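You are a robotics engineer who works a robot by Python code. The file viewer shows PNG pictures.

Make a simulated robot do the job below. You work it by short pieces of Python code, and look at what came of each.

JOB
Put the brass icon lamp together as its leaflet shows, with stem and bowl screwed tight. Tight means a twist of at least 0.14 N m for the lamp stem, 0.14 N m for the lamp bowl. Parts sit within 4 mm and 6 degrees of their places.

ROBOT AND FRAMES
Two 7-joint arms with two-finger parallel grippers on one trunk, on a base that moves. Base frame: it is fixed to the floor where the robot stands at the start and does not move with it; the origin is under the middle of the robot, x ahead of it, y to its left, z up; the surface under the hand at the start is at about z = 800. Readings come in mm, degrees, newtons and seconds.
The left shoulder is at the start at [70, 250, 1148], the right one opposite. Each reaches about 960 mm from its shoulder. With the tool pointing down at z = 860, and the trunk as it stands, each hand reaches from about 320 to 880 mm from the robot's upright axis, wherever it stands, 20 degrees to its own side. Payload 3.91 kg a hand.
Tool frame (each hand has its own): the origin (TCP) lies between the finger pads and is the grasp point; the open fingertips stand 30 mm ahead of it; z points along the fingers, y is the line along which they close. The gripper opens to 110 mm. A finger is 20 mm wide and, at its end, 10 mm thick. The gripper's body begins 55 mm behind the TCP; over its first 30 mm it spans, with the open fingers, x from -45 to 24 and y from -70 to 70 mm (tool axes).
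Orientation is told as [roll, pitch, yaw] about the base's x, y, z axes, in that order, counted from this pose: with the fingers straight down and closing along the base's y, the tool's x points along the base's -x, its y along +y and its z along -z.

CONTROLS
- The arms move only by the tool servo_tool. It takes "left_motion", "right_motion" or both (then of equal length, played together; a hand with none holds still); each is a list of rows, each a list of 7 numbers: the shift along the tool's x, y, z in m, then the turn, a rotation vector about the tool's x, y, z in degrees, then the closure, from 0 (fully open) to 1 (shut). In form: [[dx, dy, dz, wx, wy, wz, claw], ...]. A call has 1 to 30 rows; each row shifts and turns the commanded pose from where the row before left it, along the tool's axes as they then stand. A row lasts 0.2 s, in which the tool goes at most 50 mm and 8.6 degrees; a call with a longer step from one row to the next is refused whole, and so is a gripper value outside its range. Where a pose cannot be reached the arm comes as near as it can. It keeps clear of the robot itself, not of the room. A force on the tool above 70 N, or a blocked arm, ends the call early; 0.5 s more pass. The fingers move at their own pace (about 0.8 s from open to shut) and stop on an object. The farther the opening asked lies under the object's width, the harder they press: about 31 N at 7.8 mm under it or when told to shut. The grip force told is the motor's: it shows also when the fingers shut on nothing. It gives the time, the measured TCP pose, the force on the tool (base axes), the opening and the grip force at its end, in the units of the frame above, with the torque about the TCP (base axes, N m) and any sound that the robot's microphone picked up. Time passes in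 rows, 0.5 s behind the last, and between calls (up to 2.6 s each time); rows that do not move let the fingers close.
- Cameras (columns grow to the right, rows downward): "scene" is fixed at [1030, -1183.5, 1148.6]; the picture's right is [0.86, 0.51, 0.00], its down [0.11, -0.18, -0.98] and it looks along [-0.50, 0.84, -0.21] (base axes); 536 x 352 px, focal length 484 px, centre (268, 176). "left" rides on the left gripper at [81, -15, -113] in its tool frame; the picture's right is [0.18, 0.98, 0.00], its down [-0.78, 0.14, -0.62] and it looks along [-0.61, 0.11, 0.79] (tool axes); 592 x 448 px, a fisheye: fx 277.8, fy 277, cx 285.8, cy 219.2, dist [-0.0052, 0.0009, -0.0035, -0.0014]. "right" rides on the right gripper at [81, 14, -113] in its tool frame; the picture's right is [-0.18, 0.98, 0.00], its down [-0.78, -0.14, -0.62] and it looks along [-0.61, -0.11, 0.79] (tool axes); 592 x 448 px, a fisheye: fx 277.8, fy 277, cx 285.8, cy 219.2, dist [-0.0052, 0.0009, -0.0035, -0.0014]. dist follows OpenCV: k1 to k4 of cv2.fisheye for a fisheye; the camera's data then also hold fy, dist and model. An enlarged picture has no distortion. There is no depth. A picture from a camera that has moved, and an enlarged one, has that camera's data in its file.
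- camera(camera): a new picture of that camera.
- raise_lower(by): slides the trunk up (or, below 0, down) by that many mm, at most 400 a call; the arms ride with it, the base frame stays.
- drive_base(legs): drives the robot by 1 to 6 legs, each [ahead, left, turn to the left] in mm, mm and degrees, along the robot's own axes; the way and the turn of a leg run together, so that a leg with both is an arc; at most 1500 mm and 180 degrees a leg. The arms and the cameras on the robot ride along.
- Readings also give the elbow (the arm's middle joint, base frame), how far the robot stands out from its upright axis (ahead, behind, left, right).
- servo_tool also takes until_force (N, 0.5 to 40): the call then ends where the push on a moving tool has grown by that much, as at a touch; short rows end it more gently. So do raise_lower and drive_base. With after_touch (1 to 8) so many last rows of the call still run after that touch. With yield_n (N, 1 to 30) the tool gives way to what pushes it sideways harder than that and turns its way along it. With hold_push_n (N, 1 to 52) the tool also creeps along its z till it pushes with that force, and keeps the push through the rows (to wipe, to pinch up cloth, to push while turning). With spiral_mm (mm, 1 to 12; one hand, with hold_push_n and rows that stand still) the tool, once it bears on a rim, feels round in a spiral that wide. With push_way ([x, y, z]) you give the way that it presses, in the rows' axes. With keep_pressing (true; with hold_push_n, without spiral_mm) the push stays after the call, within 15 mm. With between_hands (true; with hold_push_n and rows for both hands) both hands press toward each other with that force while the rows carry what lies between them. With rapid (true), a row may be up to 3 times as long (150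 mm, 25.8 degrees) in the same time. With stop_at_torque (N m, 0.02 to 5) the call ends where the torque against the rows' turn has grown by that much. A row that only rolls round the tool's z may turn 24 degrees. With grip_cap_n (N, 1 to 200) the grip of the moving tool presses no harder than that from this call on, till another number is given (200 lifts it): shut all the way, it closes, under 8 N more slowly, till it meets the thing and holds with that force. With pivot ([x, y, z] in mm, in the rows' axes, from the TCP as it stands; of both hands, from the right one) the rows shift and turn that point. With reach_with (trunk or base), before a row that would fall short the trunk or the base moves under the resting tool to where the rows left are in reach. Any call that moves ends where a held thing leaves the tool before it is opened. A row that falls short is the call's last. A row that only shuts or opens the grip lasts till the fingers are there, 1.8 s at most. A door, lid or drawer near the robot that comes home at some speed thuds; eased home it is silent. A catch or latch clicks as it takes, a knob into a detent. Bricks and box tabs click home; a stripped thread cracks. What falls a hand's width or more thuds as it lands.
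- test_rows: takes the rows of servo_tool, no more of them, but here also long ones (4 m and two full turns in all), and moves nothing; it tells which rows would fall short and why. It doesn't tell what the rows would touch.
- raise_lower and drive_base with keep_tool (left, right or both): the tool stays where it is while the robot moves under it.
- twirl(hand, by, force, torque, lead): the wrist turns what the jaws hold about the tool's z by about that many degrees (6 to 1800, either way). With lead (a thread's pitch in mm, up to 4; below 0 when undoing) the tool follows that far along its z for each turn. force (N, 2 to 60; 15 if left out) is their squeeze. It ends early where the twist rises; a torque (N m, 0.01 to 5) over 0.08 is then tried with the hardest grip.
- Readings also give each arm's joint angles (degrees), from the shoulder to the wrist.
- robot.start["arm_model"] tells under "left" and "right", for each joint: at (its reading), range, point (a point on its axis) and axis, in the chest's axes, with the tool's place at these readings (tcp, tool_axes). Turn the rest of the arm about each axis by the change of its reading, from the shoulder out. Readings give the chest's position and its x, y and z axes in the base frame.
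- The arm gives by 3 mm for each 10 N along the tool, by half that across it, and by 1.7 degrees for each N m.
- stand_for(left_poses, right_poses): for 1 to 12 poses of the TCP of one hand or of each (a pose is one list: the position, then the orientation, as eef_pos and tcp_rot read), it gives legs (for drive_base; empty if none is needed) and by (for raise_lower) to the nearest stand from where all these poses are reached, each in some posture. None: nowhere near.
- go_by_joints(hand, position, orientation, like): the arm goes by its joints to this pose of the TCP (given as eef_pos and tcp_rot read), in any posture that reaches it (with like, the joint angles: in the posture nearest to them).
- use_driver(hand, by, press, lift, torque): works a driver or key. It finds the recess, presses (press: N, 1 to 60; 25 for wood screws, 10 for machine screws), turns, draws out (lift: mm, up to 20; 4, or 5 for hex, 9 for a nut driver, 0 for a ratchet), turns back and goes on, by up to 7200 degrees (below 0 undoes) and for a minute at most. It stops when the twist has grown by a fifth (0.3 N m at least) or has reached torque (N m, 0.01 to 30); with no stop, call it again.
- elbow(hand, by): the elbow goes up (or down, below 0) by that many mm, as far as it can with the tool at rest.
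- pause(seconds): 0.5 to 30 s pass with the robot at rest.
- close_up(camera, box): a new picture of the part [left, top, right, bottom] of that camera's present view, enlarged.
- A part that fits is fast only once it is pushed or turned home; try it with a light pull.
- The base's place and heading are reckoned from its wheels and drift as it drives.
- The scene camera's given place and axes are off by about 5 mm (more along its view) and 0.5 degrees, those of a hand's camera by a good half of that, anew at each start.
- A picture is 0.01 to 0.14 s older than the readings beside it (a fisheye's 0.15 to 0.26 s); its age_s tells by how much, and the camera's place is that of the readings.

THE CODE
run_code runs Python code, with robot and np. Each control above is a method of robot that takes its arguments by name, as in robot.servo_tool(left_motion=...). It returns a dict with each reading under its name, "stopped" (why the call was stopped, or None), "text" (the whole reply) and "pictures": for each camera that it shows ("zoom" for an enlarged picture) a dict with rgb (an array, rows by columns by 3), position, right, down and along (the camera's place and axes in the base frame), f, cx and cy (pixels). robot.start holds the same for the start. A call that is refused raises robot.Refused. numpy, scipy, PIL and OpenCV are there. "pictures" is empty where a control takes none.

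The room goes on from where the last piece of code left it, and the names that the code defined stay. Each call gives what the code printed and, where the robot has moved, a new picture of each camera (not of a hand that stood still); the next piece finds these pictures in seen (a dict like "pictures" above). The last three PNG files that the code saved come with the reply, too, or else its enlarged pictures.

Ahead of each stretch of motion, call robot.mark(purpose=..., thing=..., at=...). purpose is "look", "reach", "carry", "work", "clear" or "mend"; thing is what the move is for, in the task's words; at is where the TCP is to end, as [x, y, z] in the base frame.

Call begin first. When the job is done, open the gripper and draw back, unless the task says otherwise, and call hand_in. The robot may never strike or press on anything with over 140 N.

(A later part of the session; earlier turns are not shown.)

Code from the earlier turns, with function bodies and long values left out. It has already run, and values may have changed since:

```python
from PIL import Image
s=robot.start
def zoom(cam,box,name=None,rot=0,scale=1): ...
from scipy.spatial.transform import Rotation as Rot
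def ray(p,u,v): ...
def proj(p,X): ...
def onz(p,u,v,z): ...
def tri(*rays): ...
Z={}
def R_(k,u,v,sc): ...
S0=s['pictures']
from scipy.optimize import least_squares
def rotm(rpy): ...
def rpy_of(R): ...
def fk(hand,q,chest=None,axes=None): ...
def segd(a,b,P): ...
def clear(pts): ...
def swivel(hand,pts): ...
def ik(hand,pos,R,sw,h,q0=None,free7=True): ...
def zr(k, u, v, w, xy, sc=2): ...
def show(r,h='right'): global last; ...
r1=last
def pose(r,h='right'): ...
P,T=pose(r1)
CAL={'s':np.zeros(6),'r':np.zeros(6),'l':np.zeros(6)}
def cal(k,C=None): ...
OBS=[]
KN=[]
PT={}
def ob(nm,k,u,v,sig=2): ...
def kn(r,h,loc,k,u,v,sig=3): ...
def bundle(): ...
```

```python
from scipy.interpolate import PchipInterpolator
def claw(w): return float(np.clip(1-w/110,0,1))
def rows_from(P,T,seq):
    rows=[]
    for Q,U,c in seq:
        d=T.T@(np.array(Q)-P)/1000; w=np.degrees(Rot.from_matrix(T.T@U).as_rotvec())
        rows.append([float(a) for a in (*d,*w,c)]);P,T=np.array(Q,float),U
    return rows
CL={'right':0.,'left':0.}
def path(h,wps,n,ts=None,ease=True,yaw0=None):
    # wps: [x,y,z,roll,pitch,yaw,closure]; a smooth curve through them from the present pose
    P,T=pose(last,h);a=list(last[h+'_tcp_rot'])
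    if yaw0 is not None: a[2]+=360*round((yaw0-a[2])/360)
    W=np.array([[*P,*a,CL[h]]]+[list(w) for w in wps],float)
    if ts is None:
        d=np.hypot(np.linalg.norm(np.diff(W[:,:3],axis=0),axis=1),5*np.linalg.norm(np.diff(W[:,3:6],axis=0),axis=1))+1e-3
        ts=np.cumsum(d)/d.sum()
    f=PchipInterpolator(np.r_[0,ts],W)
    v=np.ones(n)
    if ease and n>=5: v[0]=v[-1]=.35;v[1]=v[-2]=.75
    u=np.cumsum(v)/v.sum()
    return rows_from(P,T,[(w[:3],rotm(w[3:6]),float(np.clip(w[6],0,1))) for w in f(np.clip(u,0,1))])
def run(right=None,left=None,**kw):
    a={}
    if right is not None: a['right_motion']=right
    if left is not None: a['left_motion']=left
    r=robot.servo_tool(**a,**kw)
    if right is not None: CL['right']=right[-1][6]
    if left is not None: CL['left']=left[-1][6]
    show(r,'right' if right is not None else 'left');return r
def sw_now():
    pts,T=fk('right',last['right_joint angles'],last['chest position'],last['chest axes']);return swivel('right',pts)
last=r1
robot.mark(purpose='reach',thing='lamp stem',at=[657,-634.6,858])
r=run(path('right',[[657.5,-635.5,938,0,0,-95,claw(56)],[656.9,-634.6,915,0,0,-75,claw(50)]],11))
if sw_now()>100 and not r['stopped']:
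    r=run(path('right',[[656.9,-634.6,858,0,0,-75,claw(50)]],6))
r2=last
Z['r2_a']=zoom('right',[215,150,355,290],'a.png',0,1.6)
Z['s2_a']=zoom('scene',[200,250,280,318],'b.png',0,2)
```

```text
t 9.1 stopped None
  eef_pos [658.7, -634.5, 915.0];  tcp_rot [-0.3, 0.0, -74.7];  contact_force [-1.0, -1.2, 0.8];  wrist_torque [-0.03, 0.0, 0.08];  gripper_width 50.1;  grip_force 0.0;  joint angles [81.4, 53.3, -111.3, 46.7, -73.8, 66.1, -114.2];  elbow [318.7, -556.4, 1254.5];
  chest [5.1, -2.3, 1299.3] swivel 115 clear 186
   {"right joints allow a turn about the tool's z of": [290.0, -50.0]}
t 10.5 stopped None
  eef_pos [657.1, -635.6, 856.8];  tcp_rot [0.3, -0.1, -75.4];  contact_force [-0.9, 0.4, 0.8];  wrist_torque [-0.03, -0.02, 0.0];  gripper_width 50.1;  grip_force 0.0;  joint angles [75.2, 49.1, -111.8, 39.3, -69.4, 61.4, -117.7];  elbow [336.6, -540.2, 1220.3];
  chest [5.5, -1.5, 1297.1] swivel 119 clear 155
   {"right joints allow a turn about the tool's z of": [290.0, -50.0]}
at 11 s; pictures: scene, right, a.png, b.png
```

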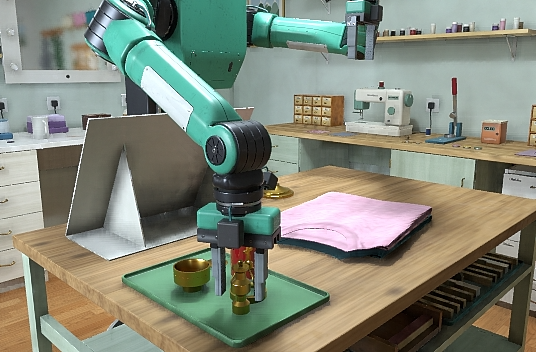

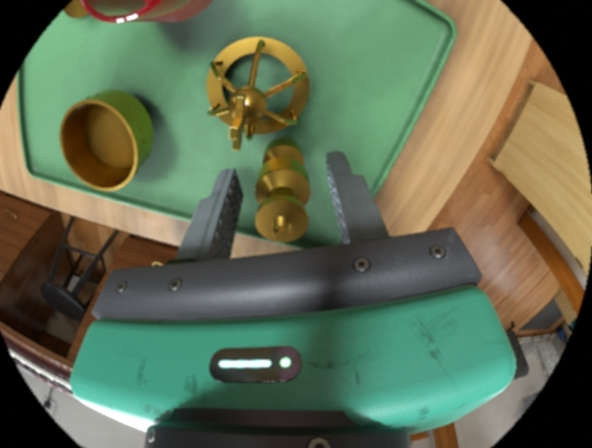

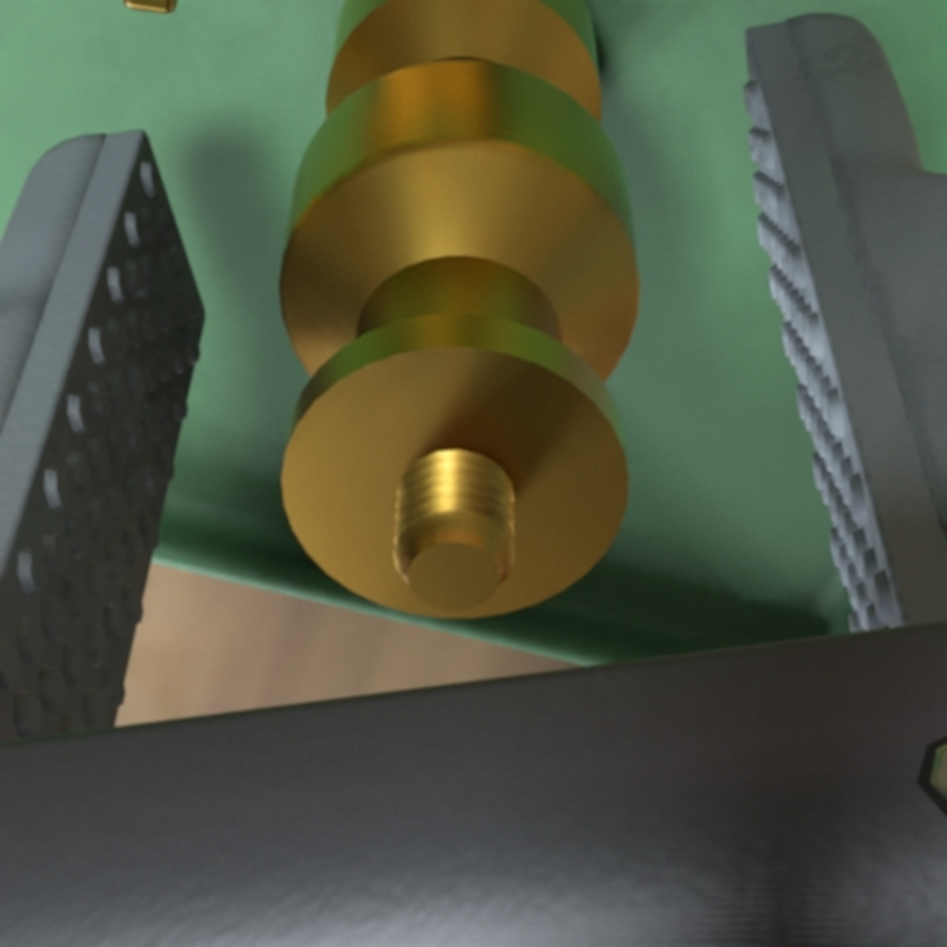

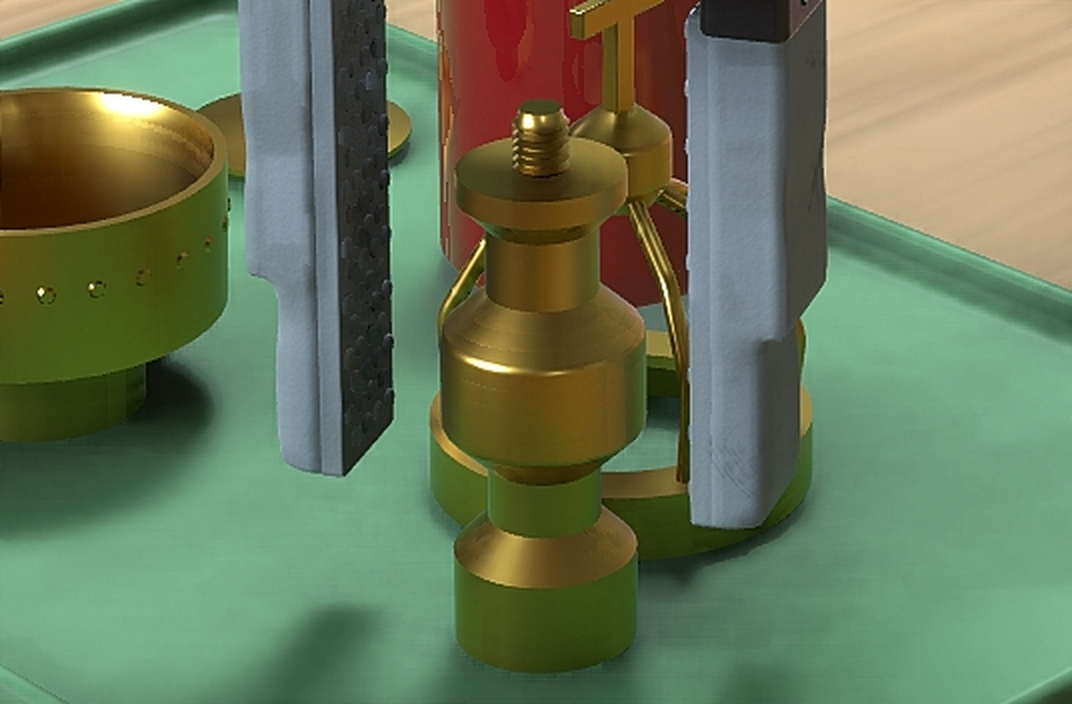

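```python
# refit with a small error allowed on each pose reading; pads' ground plane lies ~0.5 mm behind their pimples
RD={};ZR={}
def reg(name,r,keys):
    RD[name]=r
    for k in keys: ZR[k]=name
reg('0',s,['r_tray','r_foot','l_tray','s_rh','s_lh']);reg('1',r1,['r1_a','r1_b','r1_fl','r1_fr','s1_b']);reg('2',r2,['r2_a','s2_a'])
KN=[]
def kn(h,loc,k,u,v,sig=2):
    sc=2 if k[0]=='s' else 1.6
    KN.append((h,loc,k,u/sc,v/sc,sig/sc))
kn('right',(10,-55.5,30),'r1_fl',584,122);kn('right',(-10,-55.5,30),'r1_fl',685,335)
kn('right',(10,55.5,30),'r1_fr',119,228);kn('right',(-10,55.5,30),'r1_fr',111,450)
kn('right',(0,64,29.5),'s1_b',533,370,4)
kn('right',(-10,55.5,30),'s_rh',812,449,2);kn('right',(10,55.5,30),'s_rh',783,448,2)
kn('left',(10,55.5,30),'s_lh',660,633,2);kn('left',(-10,55.5,30),'s_lh',693,635,2)
kn('right',(10,-25.5,30),'r2_a',144,129);kn('right',(-10,-25.5,30),'r2_a',205,313);kn('right',(10,25.5,30),'r2_a',746,28)
kn('right',(-10,-25.5,30),'s2_a',343,476);kn('right',(10,-25.5,30),'s2_a',393,421);kn('right',(-10,25.5,30),'s2_a',691,526)
ob('stud','r2_a',454,576);ob('stud','s2_a',540,108);ob('plate','r2_a',455,491,3);ob('plate','s2_a',541,167)
DP={}
def posec(n,h,D=None):
    D=DP if D is None else D
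    P,T=pose(RD[n],h);d=D.get((n,h),np.zeros(6))
    return P+d[:3],Rot.from_rotvec(np.radians(d[3:])).as_matrix()@T
HN={'r':'right','l':'left'}
MOUNT={}
for c,h in HN.items():
    P,T=pose(s,h);p=s['pictures'][h]
    MOUNT[c]=(T.T@(p['position']-P),Rot.from_matrix(T.T@np.array([p['right'],p['down'],p['along']]).T).as_matrix())
for k in ('r1_a','r2_a'):
    P,T=pose(RD[ZR[k]]);print(T.T@(Z[k]['position']-P),T.T@Z[k]['along']*100,MOUNT['r'][0],MOUNT['r'][1][:,2]*100)
def cal(k,C=None,D=None):
    C=CAL if C is None else C
    p=dict(Z[k]);c=C[k[0]]
    if k[0]=='s': o=np.array(p['position']);A=np.array([p['right'],p['down'],p['along']]).T
    else:
        P,T=posec(ZR[k],HN[k[0]],D);o=P+T@MOUNT[k[0]][0];A=T@MOUNT[k[0]][1]
    p['position']=o+A@c[:3]
    A=A@Rot.from_rotvec(np.radians(c[3:])).as_matrix()
    p['right'],p['down'],p['along']=A.T
    return p
def bundle(verbose=True):
    names=sorted({o[0] for o in OBS}|{o[1] for o in KN if isinstance(o[1],str)})
    for n in names:
        if n not in PT:
            rr=[ray(cal(k),u,v) for nm,k,u,v,_ in OBS if nm==n]
            PT[n]=tri(*rr)[0] if rr else np.zeros(3)
    dk=sorted({(ZR[o[2]],o[0]) for o in KN}|{(ZR[o[1]],HN[o[1][0]]) for o in OBS if o[1][0]!='s'})
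    n0=18+3*len(names)
    def un(x): return {'s':x[:6],'r':x[6:12],'l':x[12:18]},{n:x[18+3*i:21+3*i] for i,n in enumerate(names)},{d:x[n0+6*i:n0+6*i+6] for i,d in enumerate(dk)}
    def f(x):
        C,Q,D=un(x);res=[];cc={};L=[]
        for h,loc,k,u,v,sg in KN:
            P,T=posec(ZR[k],h,D);L.append((P+T@(Q[loc] if isinstance(loc,str) else np.array(loc,float)),k,u,v,sg))
        for X,k,u,v,sg in L+[(Q[o[0]],)+o[1:] for o in OBS]:
            if k not in cc: cc[k]=cal(k,C,D)
            res.append((proj(cc[k],X)[0]-[u,v])/sg)
        res+=[C['s']/[5,5,8,.5,.5,.5],C['r']/[3,3,5,.3,.3,.3],C['l']/[3,3,5,.3,.3,.3]]+[D[d]/[.6,.6,.6,.1,.1,.1] for d in dk]
        return np.concatenate(res)
    x0=np.concatenate([CAL['s'],CAL['r'],CAL['l']]+[PT[n] for n in names]+[DP.get(d,np.zeros(6)) for d in dk])
    R=least_squares(f,x0,loss='soft_l1',f_scale=3)
    C,Q,D=un(R.x);CAL.update(C);PT.update(Q);DP.update(D)
    if verbose:
        for k in C: print(k,C[k])
        for k in Q: print(k,Q[k])
        for k in D: print(k,D[k])
    rr=f(R.x)[:2*(len(KN)+len(OBS))].reshape(-1,2)
    print('rms',rr.std(),[(o[:3],e.round(1)) for o,e in zip(KN+OBS,rr) if abs(e).max()>2])
def intool(n,X,h='right'):
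    P,T=posec(n,h);return T.T@(X-P)
bundle()
print(intool('2',PT['stud']),intool('2',PT['plate']))
```

```text
[  81.57   15.55 -111.82] [-60.54 -10.99  78.82] [  80.1   13.8 -112.6] [-60.44 -10.87  78.92]
[  80.91   15.31 -112.46] [-60.51 -10.95  78.86] [  80.1   13.8 -112.6] [-60.44 -10.87  78.92]
s [ 2.09 -1.    5.07  0.21 -0.37 -0.26]
r [ 2.26  1.01  5.99 -0.23 -0.04 -0.02]
l [ 0.3   0.65  2.66 -0.07  0.11 -0.05]
bowl [ 547.03 -612.78  842.56]
cross [ 639.22 -587.68  889.93]
fstud [344.78   0.49 842.51]
glass [ 590.11 -521.75  865.  ]
plate [ 657.07 -634.27  873.15]
ring_old [ 658.49 -563.95  812.85]
stud [ 656.81 -634.12  882.05]
wick [ 519.4  -510.18  868.57]
('0', 'left') [-0.02  0.   -0.03  0.01 -0.    0.01]
('0', 'right') [-0.1  -0.14 -0.18  0.01  0.03 -0.07]
('1', 'right') [ 0.11  0.47 -0.88  0.02  0.   -0.03]
('2', 'right') [ 0.01 -0.37  1.19 -0.01  0.01  0.02]
rms 1.025454146275609 [(('right', (10, -55.5, 30), 'r1_fl'), array([-0.7, -2.5])), (('right', (-10, -55.5, 30), 'r1_fl'), array([0.9, 3.7])), (('right', (10, 55.5, 30), 'r1_fr'), array([-0.1, -2. ])), (('right', (-10, 55.5, 30), 'r1_fr'), array([-0.8,  3.3])), (('right', (-10, -25.5, 30), 'r2_a'), array([2.1, 2.9]))]
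[  1.82   0.3  -24.06] [  1.62   0.46 -15.16]
at 11 s; pictures: none, as the robot has not moved
```

```python
robot.mark(purpose='reach',thing='lamp stem',at=[657,-634,857])
r=run([[0.0016,0.0004,0,0,0,0,claw(42)],[0,0,0,0,0,0,claw(36)],[0,0,0,0,0,0,claw(30)],[0,0,0,0,0,0,claw(20)]])
r3=r
Z['r3_a']=zoom('right',[215,150,355,290],'a.png',0,1.6)
Z['s3_a']=zoom('scene',[200,250,280,318],'b.png',0,2)
reg('3',r3,['r3_a','s3_a'])
Z['s0']=S0['scene'];Z['r0']=S0['right'];Z['l0']=S0['left'];reg('0',s,['r0','l0'])
LA=tri(ray(cal('s_rh'),1008/2,426/2),ray(cal('r0'),578,154));LB=tri(ray(cal('s_rh'),351/2,470/2),ray(cal('r0'),34,110));print(LA,LB)
LA,LB=LA[0],LB[0];LC=onz(cal('r_foot'),232/1.6,501/1.6,800);print(LC)
LP=np.array([LA+(LB-LA)*a+(LC-LA)*b for a in np.linspace(0,1,30) for b in np.linspace(0,1,15)])
TL=rotm([0,-35,-132]);CLp=np.array([345+330*.61,330*.79,1070]);PL=CLp-TL@MOUNT['l'][0];print('left park',PL)
for sw in (40,65,90):
    q,pts,e=ik('left',PL,TL,sw,150);print(sw,q.round(0),pts[3].round(0),e)
for sw in (90,105,120):
    q,pts,e=ik('right',np.array([345,0,885]),rotm([0,0,30]),sw,150,[87,5,-126,116,-111,60,-90]);print(sw,q.round(0),pts[3].round(0),round(e,1),clear(pts))
rowsR=path('right',[[657,-634.5,915,0,0,-75,claw(20)],[650,-610,975,0,0,-72,claw(20)],[575,-270,1010,0,0,-30,claw(20)]],22,ts=[.2,.4,1])
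rowsL=path('left',[[540,110,1140,0,-12,-66,0],[*PL,0,-35,-132,0]],22,ts=[.5,1])
print(np.linalg.norm(np.array(rowsR)[:,:3],axis=1).max(),np.linalg.norm(np.array(rowsL)[:,3:6],axis=1).max())
print(robot.test_rows(right_motion=rowsR,left_motion=rowsL)['text'])
```

```text
t 11.5 stopped None
  eef_pos [657.4, -633.4, 858.0];  tcp_rot [0.1, 0.1, -75.5];  contact_force [0.4, 0.6, 0.9];  wrist_torque [-0.02, 0.01, 0.01];  gripper_width 27.9;  grip_force 25.3;  joint angles [75.2, 49.1, -111.7, 39.4, -69.3, 61.6, -117.6];  elbow [336.6, -540.2, 1220.3];
  chest [5.6, -1.4, 1297.1] swivel 119 clear 155
   {'left_mean force': [-0.47, -0.05, -0.09], 'right_mean force': [-0.28, 0.32, 0.15], "right joints allow a turn about the tool's z of": [290.0, -50.0]}
(array([ 389.67, -179.25, 1064.57]), [0.2793894828389293, 0.2793894828391717]) (array([ 292.77, -587.25, 1063.97]), [0.932896352994946, 0.9328963529953661])
[ 241.48 -142.12  800.  ]
left park [ 469.5   153.05 1025.36]
40 [  34.   29.  -30.  108.   85. -115.  -73.] [ 282.  435. 1011.] 2.878045955088998e-13
65 [ 50.  43. -55. 108.  99. -94. -74.] [ 309.  513. 1111.] 4.766093032343432e-13
90 [ 77.  49. -91. 108. 113. -74. -80.] [ 340.  540. 1233.] 5.557208226002432e-13
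90 [  72.   16. -111.  118. -118.   76. -102.] [ 439. -345. 1172.] 0.0 58.69371865355183
105 [  84.   11. -122.  118. -113.   64.  -96.] [ 463. -308. 1243.] 0.0 95.11659151991925
120 [  94.    3. -132.  118. -109.   52.  -90.] [ 471. -258. 1309.] 0.0 128.05797204782806
0.04165934464967831 7.06305135834342
every row is in reach
at 12 s; pictures: scene, right, a.png, b.png
```

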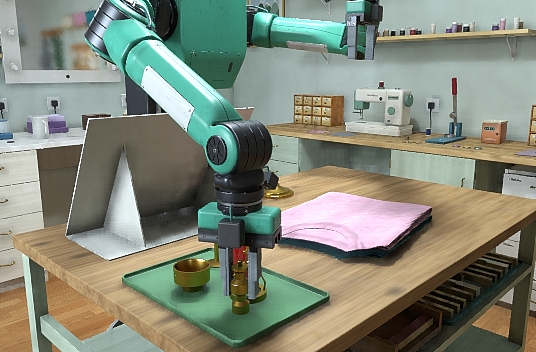

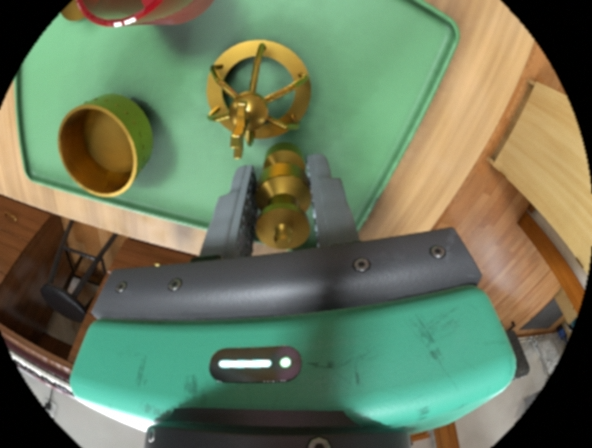

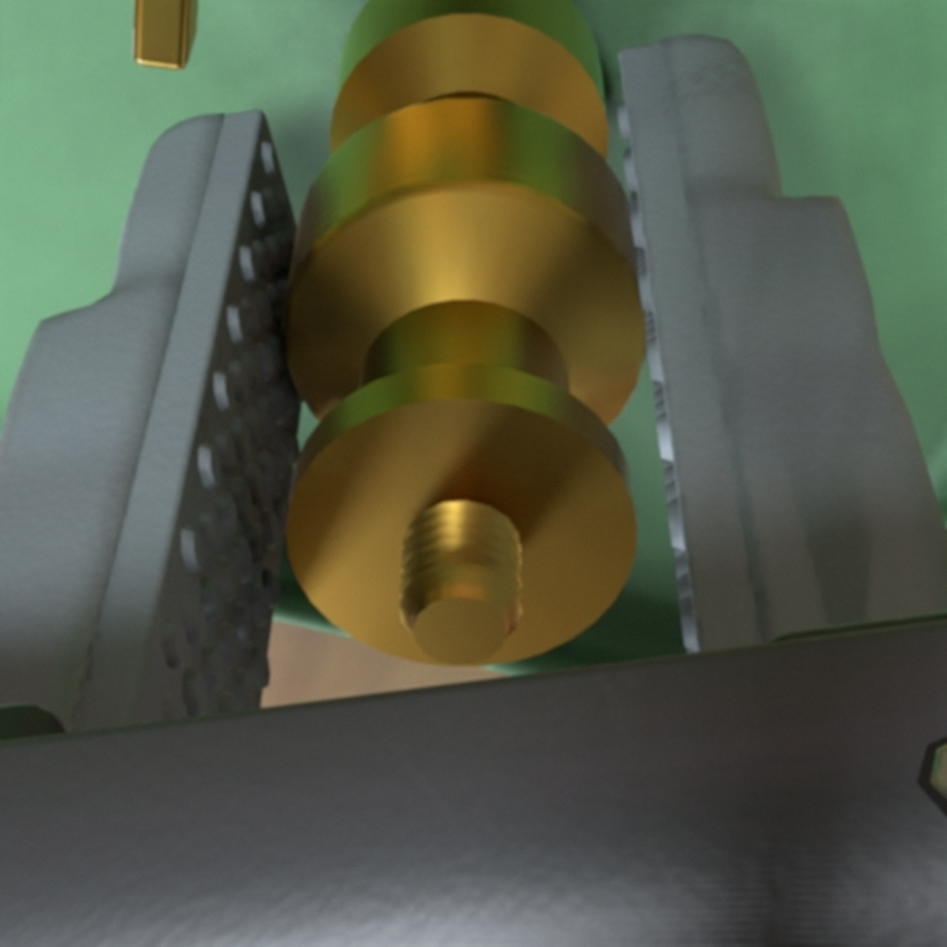

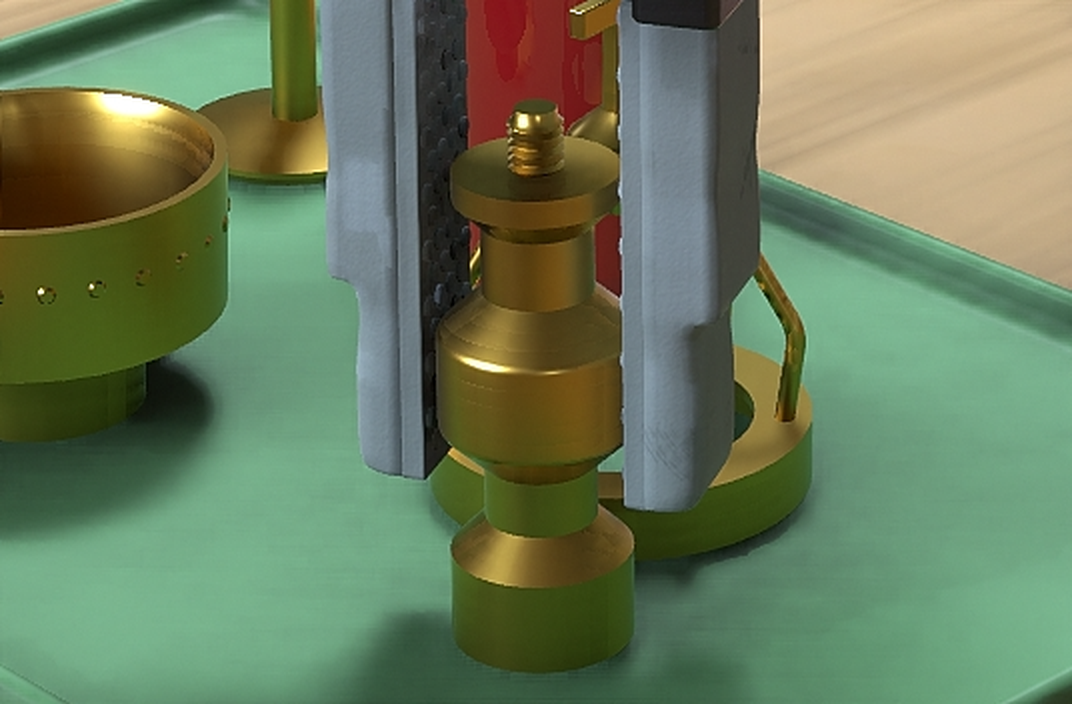

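```python
Z['r3_b']=zoom('right',[45,85,165,205],'a.png',0,1.6)
Z['r3_c']=zoom('right',[195,35,325,165],'b.png',0,1.6)
reg('3',r3,['r3_b','r3_c'])
robot.mark(purpose='carry',thing='lamp stem',at=[345,0,915])
r=run(rowsR,rowsL)
print(r['left_eef_pos'],r['left_tcp_rot'],r['left_elbow'])
```

```text
t 17.2 stopped None
  eef_pos [573.8, -271.3, 1008.3];  tcp_rot [-0.2, 0.2, -29.9];  contact_force [-0.4, -0.5, -2.2];  wrist_torque [-0.03, -0.02, -0.01];  gripper_width 27.9;  grip_force 24.8;  joint angles [98.7, 48.5, -116.3, 103.5, -88.9, 69.6, -96.6];  elbow [346.6, -539.1, 1329.5];
  chest [5.6, -0.7, 1297.3] swivel 108 clear 232
   {"left joints allow a turn about the tool's z of": [90.0, -250.0], "right joints allow a turn about the tool's z of": [270.0, -70.0]}
[467.9, 155.8, 1025.9] [-0.1, -35.1, -132.0] [318.6, 535.8, 1169.4]
at 17 s; pictures: scene, right, left, a.png, b.png
```

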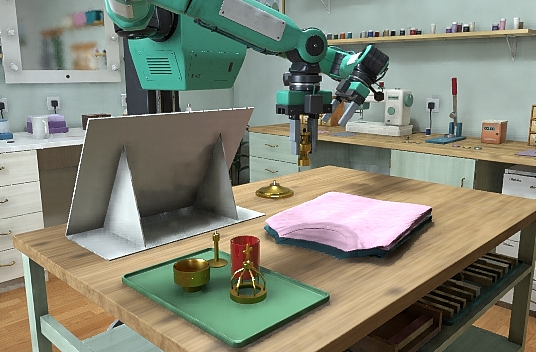

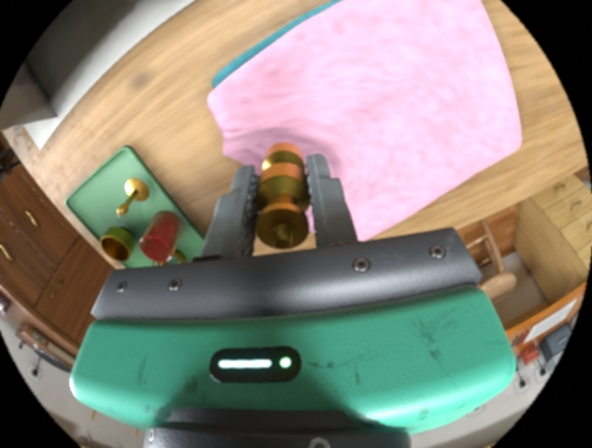

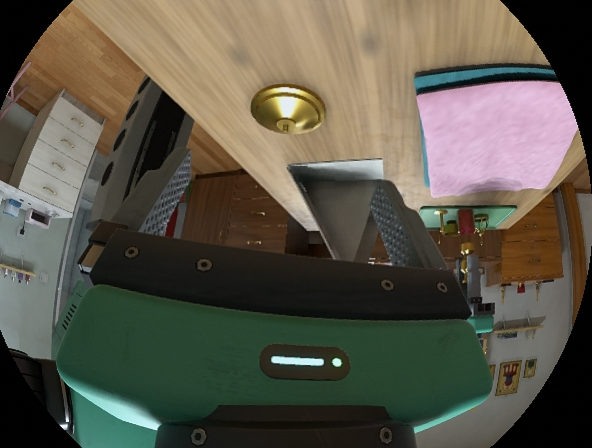

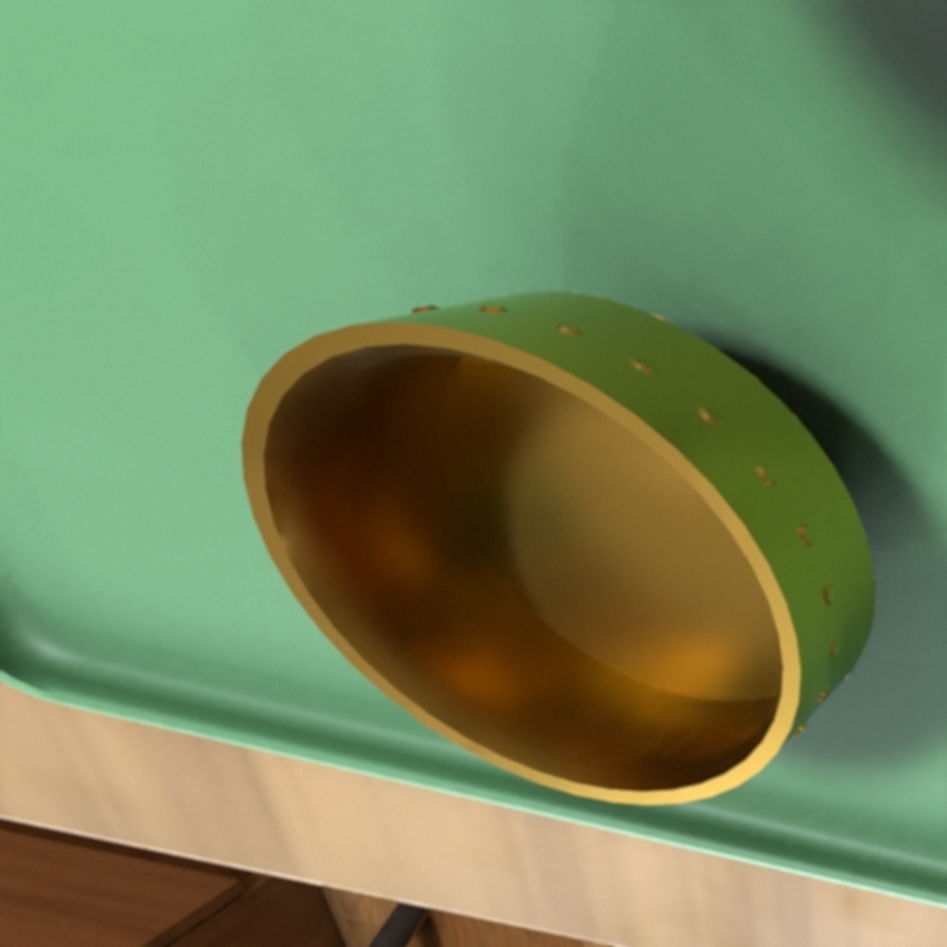

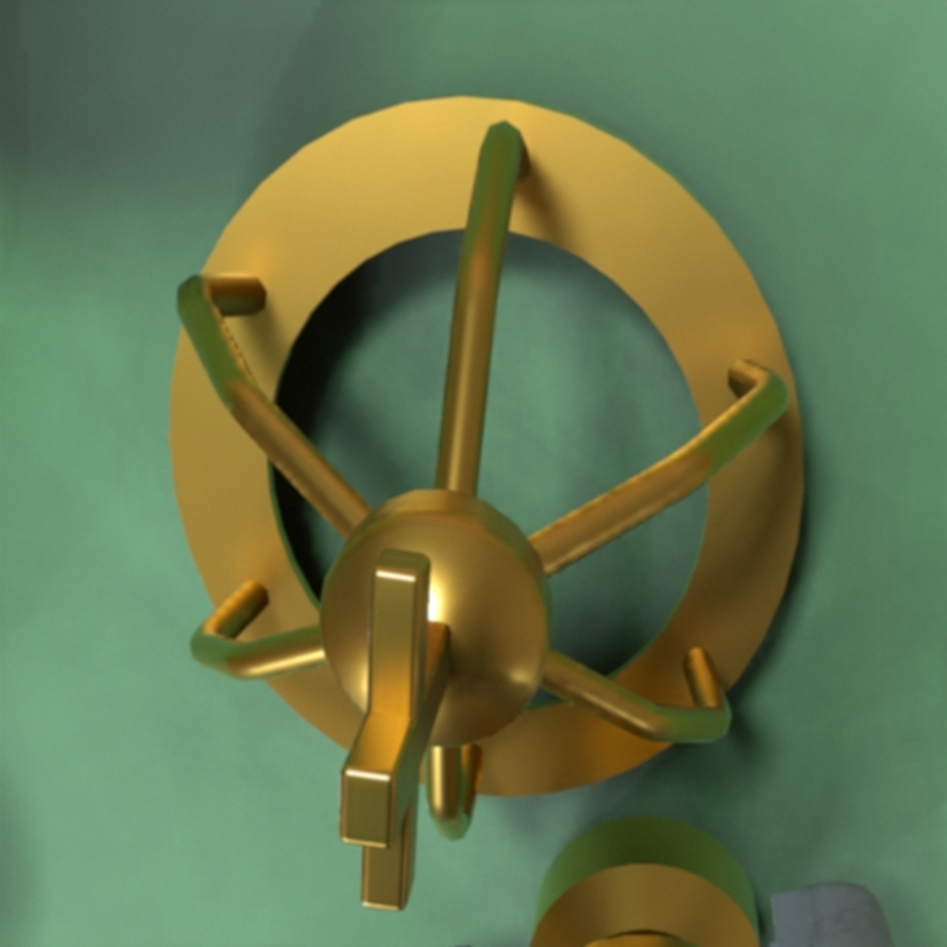

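```python
r4=last
Z['l4_a']=zoom('left',[238,65,338,165],'a.png',0,1.6)
Z['s4_a']=zoom('scene',[275,108,335,172],'b.png',0,2)
Z['r4_a']=zoom('right',[220,130,350,260],'c.png',0,1.6)
reg('4',r4,['l4_a','s4_a','r4_a'])
def jac(h,q,c,ax):
    p,T=fk(h,q,c,ax);J=np.zeros((6,7))
    for i in range(7):
        d=np.array(q,float);d[i]+=.01;p2,T2=fk(h,d,c,ax)
        J[:,i]=np.r_[p2[-1]-p[-1],200*Rot.from_matrix(T2@T.T).as_rotvec()]/.01
    return p,T,J
def simrows(r,rows,h='right',w=np.ones(7)):
    q=np.array(r[h+'_joint angles'],float);c=r['chest position'];ax=r['chest axes']
    p,T=fk(h,q,c,ax);P=p[-1];out=[]
    for row in rows:
        for j in range(3):
            P=P+(T if j==0 else T0)@np.array(row[:3])*1000/3
            if j==0:T0=T
            T=T@Rot.from_rotvec(np.radians(row[3:6])/3).as_matrix()
            for _ in range(2):
                p,U,J=jac(h,q,c,ax)
                q=q+w*(np.linalg.pinv(J*w)@np.r_[P-p[-1],200*Rot.from_matrix(T@U.T).as_rotvec()])
        out.append((q.copy(),swivel(h,p),clear(p)))
    return out
o=simrows(r3,rowsR);print(o[-1],r4['right_joint angles'])
rows2=path('right',[[480,-60,985,0,0,10,claw(20)],[345,0,925,0,0,30,claw(20)]],14)
o=simrows(r4,rows2);print([(round(a[1]),round(a[2])) for a in o],o[-1][0])
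```

```text
(array([  97.73,   48.66, -114.61,  103.64,  -89.64,   70.37,  -96.17]), np.float64(106.36642789421272), np.float64(230.88878961424595)) [98.7, 48.5, -116.3, 103.5, -88.9, 69.6, -96.6]
[(108, 231), (108, 227), (108, 215), (108, 204), (108, 194), (108, 186), (108, 179), (107, 173), (107, 167), (107, 158), (107, 148), (106, 138), (105, 130), (105, 126)] [  87.49   11.61 -119.26  121.91 -109.22   66.67  -94.97]
at 17 s; pictures: a.png, b.png, c.png
```

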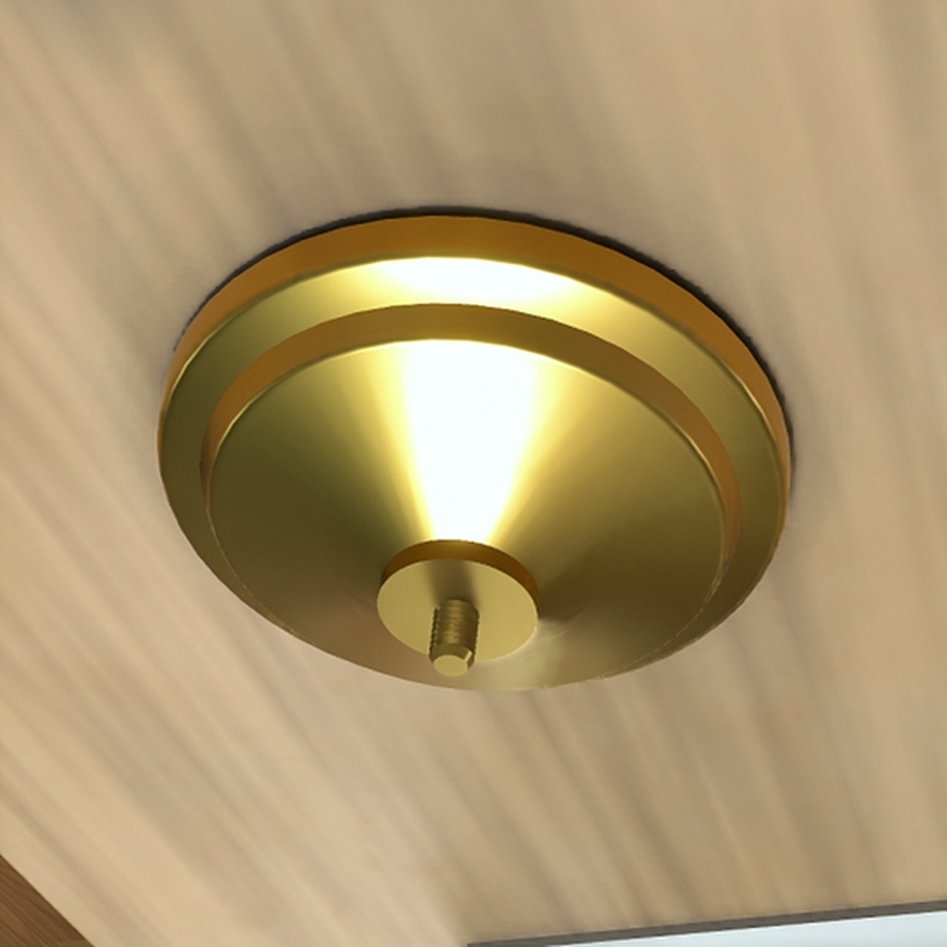

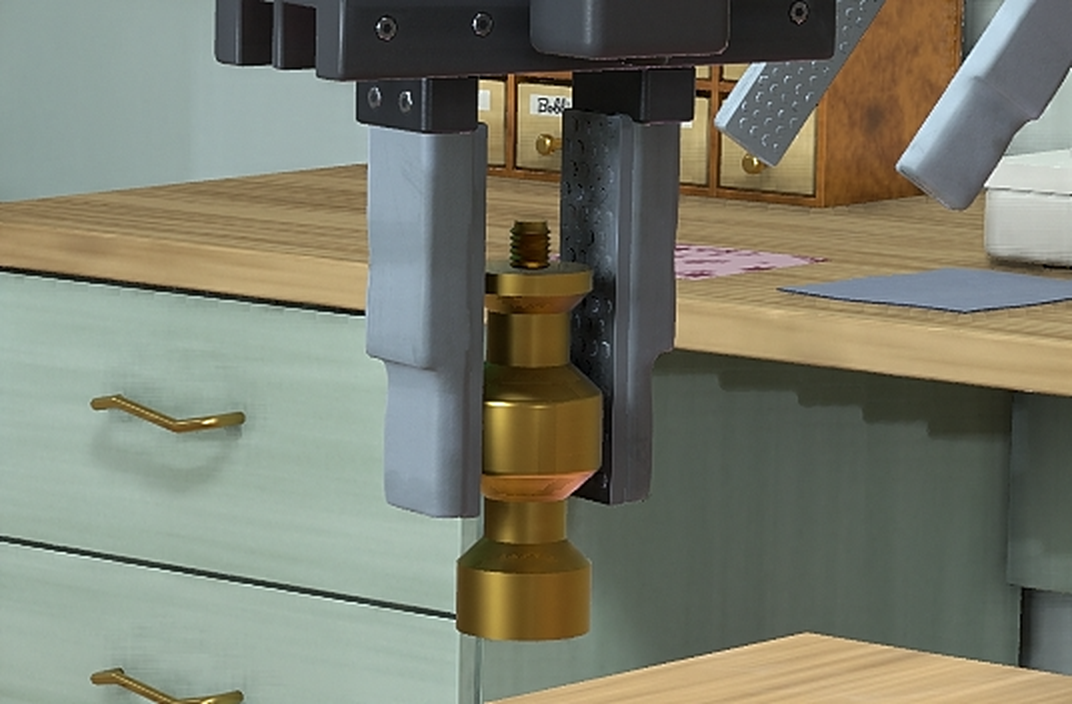

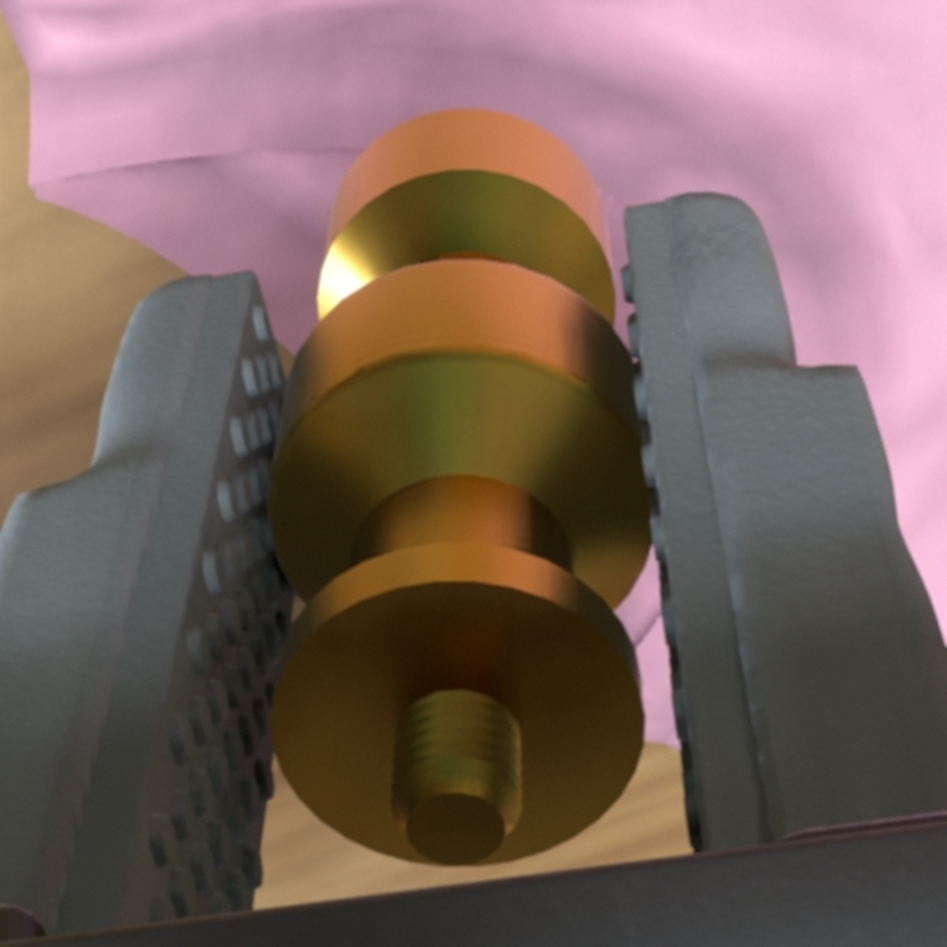

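```python
ob('fstud','l4_a',451,664);ob('fcollar','l4_a',457,608);ob('fcollar','s_foot',531.5,291);ob('fcollar','r_foot',568,763,3)
kn('right',(-10,-14.5,30),'s4_a',479,516);kn('right',(-10,14.5,30),'s4_a',610,503)
kn('left',(10,-55.5,30),'s4_a',776,166,3)
bundle()
F=PT['fstud']
assert np.linalg.norm(F-[345,0,843])<8
robot.mark(purpose='carry',thing='lamp stem',at=[F[0],F[1],F[2]+64])
r=run(path('right',[[490,-80,990,0,0,5,claw(20)],[F[0]+12,F[1]-3,935,0,0,28,claw(20)],[F[0],F[1],F[2]+64,0,0,30,claw(20)]],15,ts=[.45,.85,1]))
r5=r
def zat(cam,X,half,name=None,rot=0):
    p=robot.camera(camera=cam)['pictures'][cam];u,v=proj(p,X)[0]
    H,W=p['rgb'].shape[:2]
    return zoom(cam,[max(u-half,0),max(v-half,0),min(u+half,W),min(v+half,H)],name,rot,2 if cam=='scene' else 1.6)
Z['l5_a']=zat('left',F+[0,0,35],50,'a.png');Z['s5_a']=zat('scene',F+[0,0,25],29,'b.png');Z['r5_a']=zoom('right',[220,90,350,220],'c.png',0,1.6)
reg('5',r5,['l5_a','s5_a','r5_a'])
```

```text
s [ 2.26 -1.18  4.78  0.18 -0.36 -0.24]
r [ 2.21  1.09  5.99 -0.2  -0.02 -0.02]
l [ 0.92  1.88  2.93 -0.16  0.07  0.01]
bowl [ 547.17 -612.69  842.26]
cross [ 639.37 -587.57  889.66]
fcollar [343.95   3.21 830.48]
fstud [344.01   2.5  841.38]
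glass [ 590.22 -521.53  864.62]
plate [ 657.24 -634.2   872.89]
ring_old [ 658.65 -563.71  812.42]
stud [ 656.98 -634.04  881.79]
wick [ 519.5 -510.   868.2]
('0', 'left') [ 0.1   0.03 -0.27 -0.   -0.   -0.  ]
('0', 'right') [-0.04 -0.05 -0.25  0.02  0.03 -0.06]
('1', 'right') [ 0.28  0.55 -1.04  0.02 -0.   -0.04]
('2', 'right') [ 0.19 -0.3   0.9  -0.01  0.02  0.02]
('4', 'left') [ 0.13 -0.02 -0.09 -0.01  0.    0.  ]
('4', 'right') [-0.72 -0.23  0.75 -0.    0.   -0.01]
rms 0.9900965184341068 [(('right', (10, -55.5, 30), 'r1_fl'), array([-0.7, -2.4])), (('right', (-10, -55.5, 30), 'r1_fl'), array([0.9, 3.8])), (('right', (-10, 55.5, 30), 'r1_fr'), array([-0.9,  3.4])), (('right', (-10, -25.5, 30), 'r2_a'), array([2.1, 2.9]))]
t 21.2 stopped None
  eef_pos [343.6, 3.7, 902.6];  tcp_rot [-0.1, -0.1, 29.9];  contact_force [1.0, 0.2, -2.4];  wrist_torque [-0.02, -0.01, 0.03];  gripper_width 27.9;  grip_force 25.0;  joint angles [84.8, 10.8, -120.5, 119.8, -111.7, 66.3, -94.9];  elbow [464.0, -310.3, 1249.8];
  chest [5.1, 1.7, 1297.2] swivel 104 clear 110
   {"right joints allow a turn about the tool's z of": [300.0, -90.0]}
at 21 s; pictures: scene, right, a.png, b.png, c.png
```

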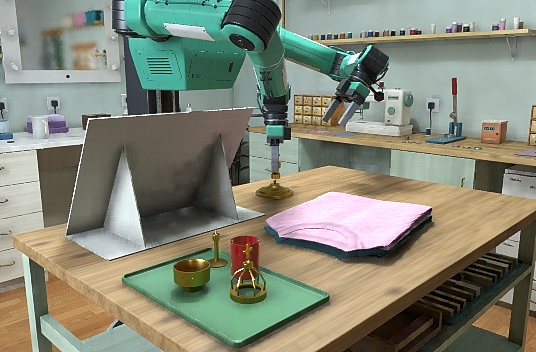

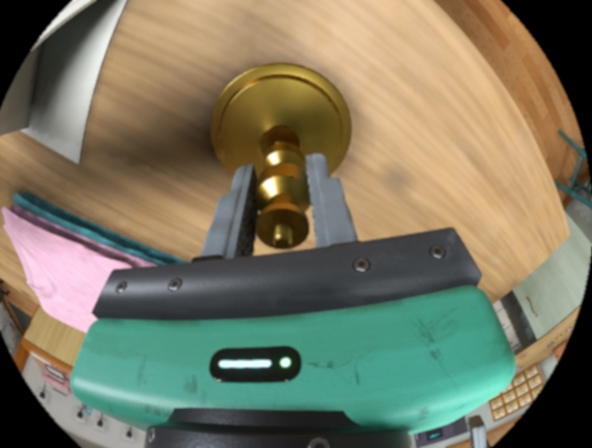

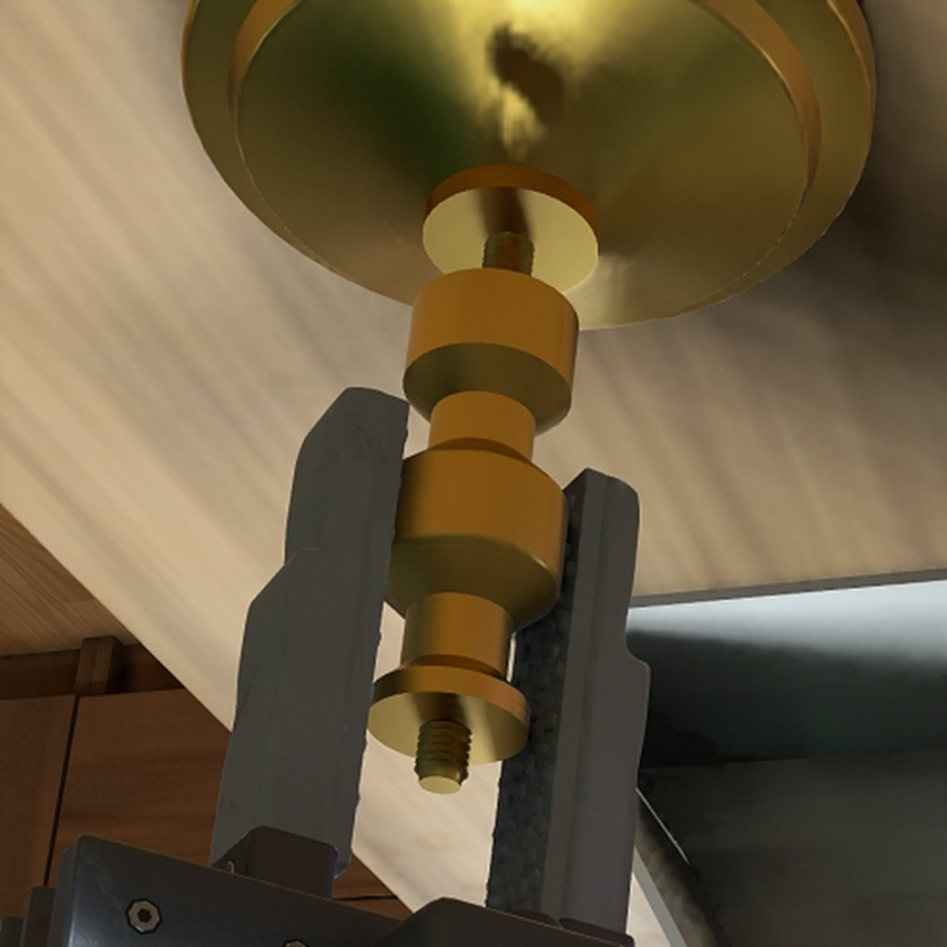

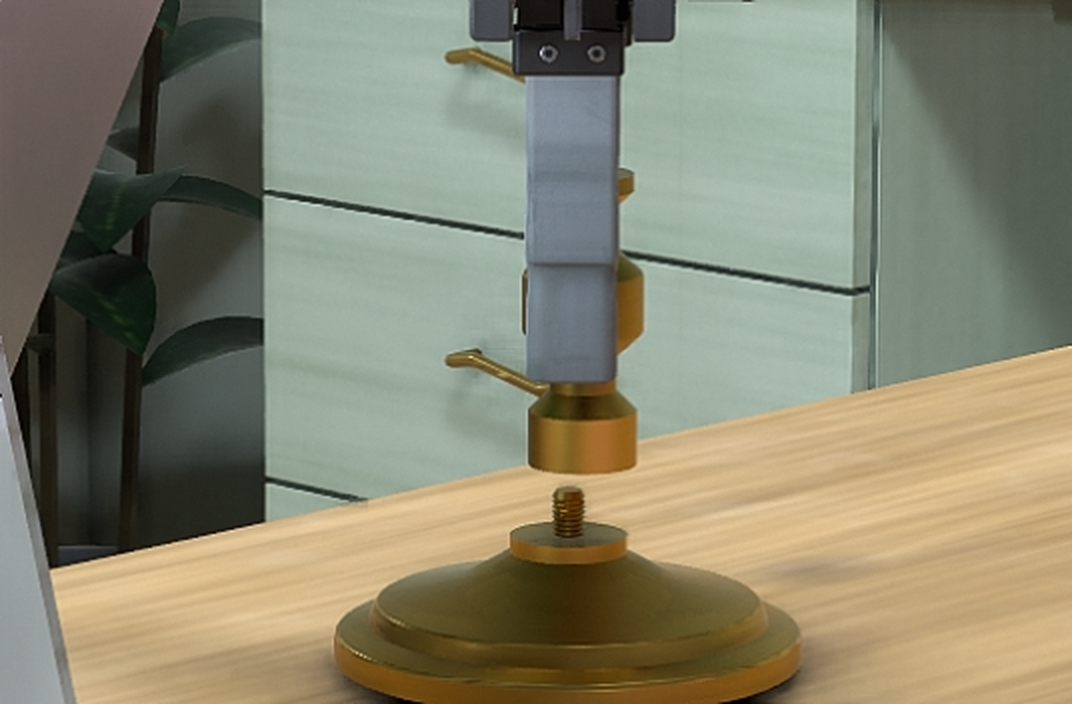

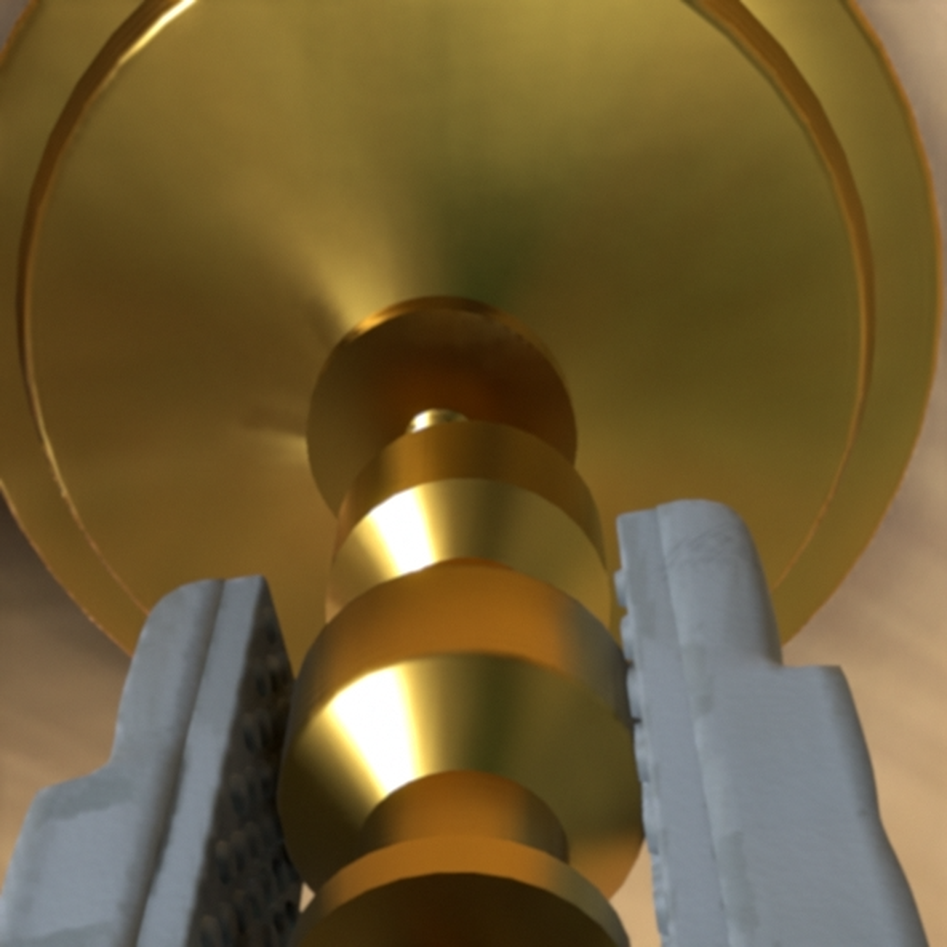

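```python
from scipy.ndimage import map_coordinates,gaussian_filter
def scl(k): return 2 if k[0]=='s' else 1.6
def RC(k,u,v): return ray(cal(k),u/scl(k),v/scl(k))
def edge(k,u,v,du=1,dv=0,span=7):
    sc=scl(k);im=Z[k]['rgb'].astype(float);t=np.arange(-span,span+.01,.25)
    prof=np.mean([[map_coordinates(im[:,:,c],[(v+t*dv+o*du)/sc-.5,(u+t*du-o*dv)/sc-.5],order=1,mode='nearest') for c in range(3)] for o in (-2,0,2)],0)
    g=np.linalg.norm(gaussian_filter(prof,(0,4),order=(0,1),mode='nearest'),axis=0);i=g.argmax()
    return u+t[i]*du,v+t[i]*dv,g[i]
def plane(k,a,b,ref=True):
    # upright plane through the axis of an upright cylinder, from a point on each of its two outlines
    az=[]
    for u,v in (a,b):
        if ref: u,v,_=edge(k,u,v,span=4)
        o,d=RC(k,u,v);az.append(d[:2]/np.linalg.norm(d[:2]))
    m=az[0]+az[1];m/=np.linalg.norm(m)
    return o[:2],m,np.linalg.norm(az[0]-az[1])
def lat(pl,xy):
    o,m,w=pl;d=np.array(xy[:2])-o;return round(float(d@[m[1],-m[0]]),2),round(float(w*np.linalg.norm(d)),1)
def cut(*pls):
    A=np.array([[m[1],-m[0]] for o,m,w in pls]);b=np.array([o@[m[1],-m[0]] for o,m,w in pls])
    xy=np.linalg.lstsq(A,b,rcond=None)[0];return xy,[lat(p,xy) for p in pls]
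print('collar',cut(plane('s5_a',(510,541),(627,541)),plane('l5_a',(424,224),(599,240))))
print('foot rim',cut(plane('s5_a',(335,652),(801,652)),plane('l5_a',(181,55),(876,100))))
print('stem base',cut(plane('s5_a',(528,435),(637,435)),plane('l5_a',(408,345),(576,360))))
print('stem knob',cut(plane('s5_a',(522,300),(644,300)),plane('l5_a',(404,640),(509,650))))
print('collar centre',tri(RC('s5_a',568.5,535),RC('l5_a',510,243)),tri(RC('s5_a',568.5,535),RC('l5_a',510,243),RC('r5_a',442,437)))
print('stem stud',tri(RC('l5_a',439,785),(lambda p:ray(p,455/1.6,828/1.6))({**cal('r5_a'),**{a:Z['r4_a'][a] for a in('f','cx','cy')}})))
print(pose(r5)[0],r5['left_eef_pos'],Z['l5_a']['position'],Z['l4_a']['position'])
```

```text
collar (array([344.8 ,   1.28]), [(-0.0, 27.7), (-0.0, 27.4)])
foot rim (array([344.91,   0.8 ]), [(-0.0, 111.4), (-0.0, 111.3)])
stem base (array([346.56,   4.65]), [(0.0, 25.7), (-0.0, 25.9)])
stem knob (array([346.49,   4.66]), [(-0.0, 28.8), (0.0, 16.0)])
collar centre (array([344.75,   0.57, 831.4 ]), [0.7336233674234782, 0.7336233674232716]) (array([344.06,   0.81, 831.05]), [1.0141957093331535, 0.914363663880349, 0.972692685758365])
stem stud (array([345.44,   4.17, 927.84]), [0.3937687248573178, 0.3937687248573433])
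[343.6   3.7 902.6] [468.3, 154.9, 1026.4] [ 544.5  262.3 1071.3] [ 544.3  261.2 1071.4]
at 21 s; pictures: none, as the robot has not moved
```

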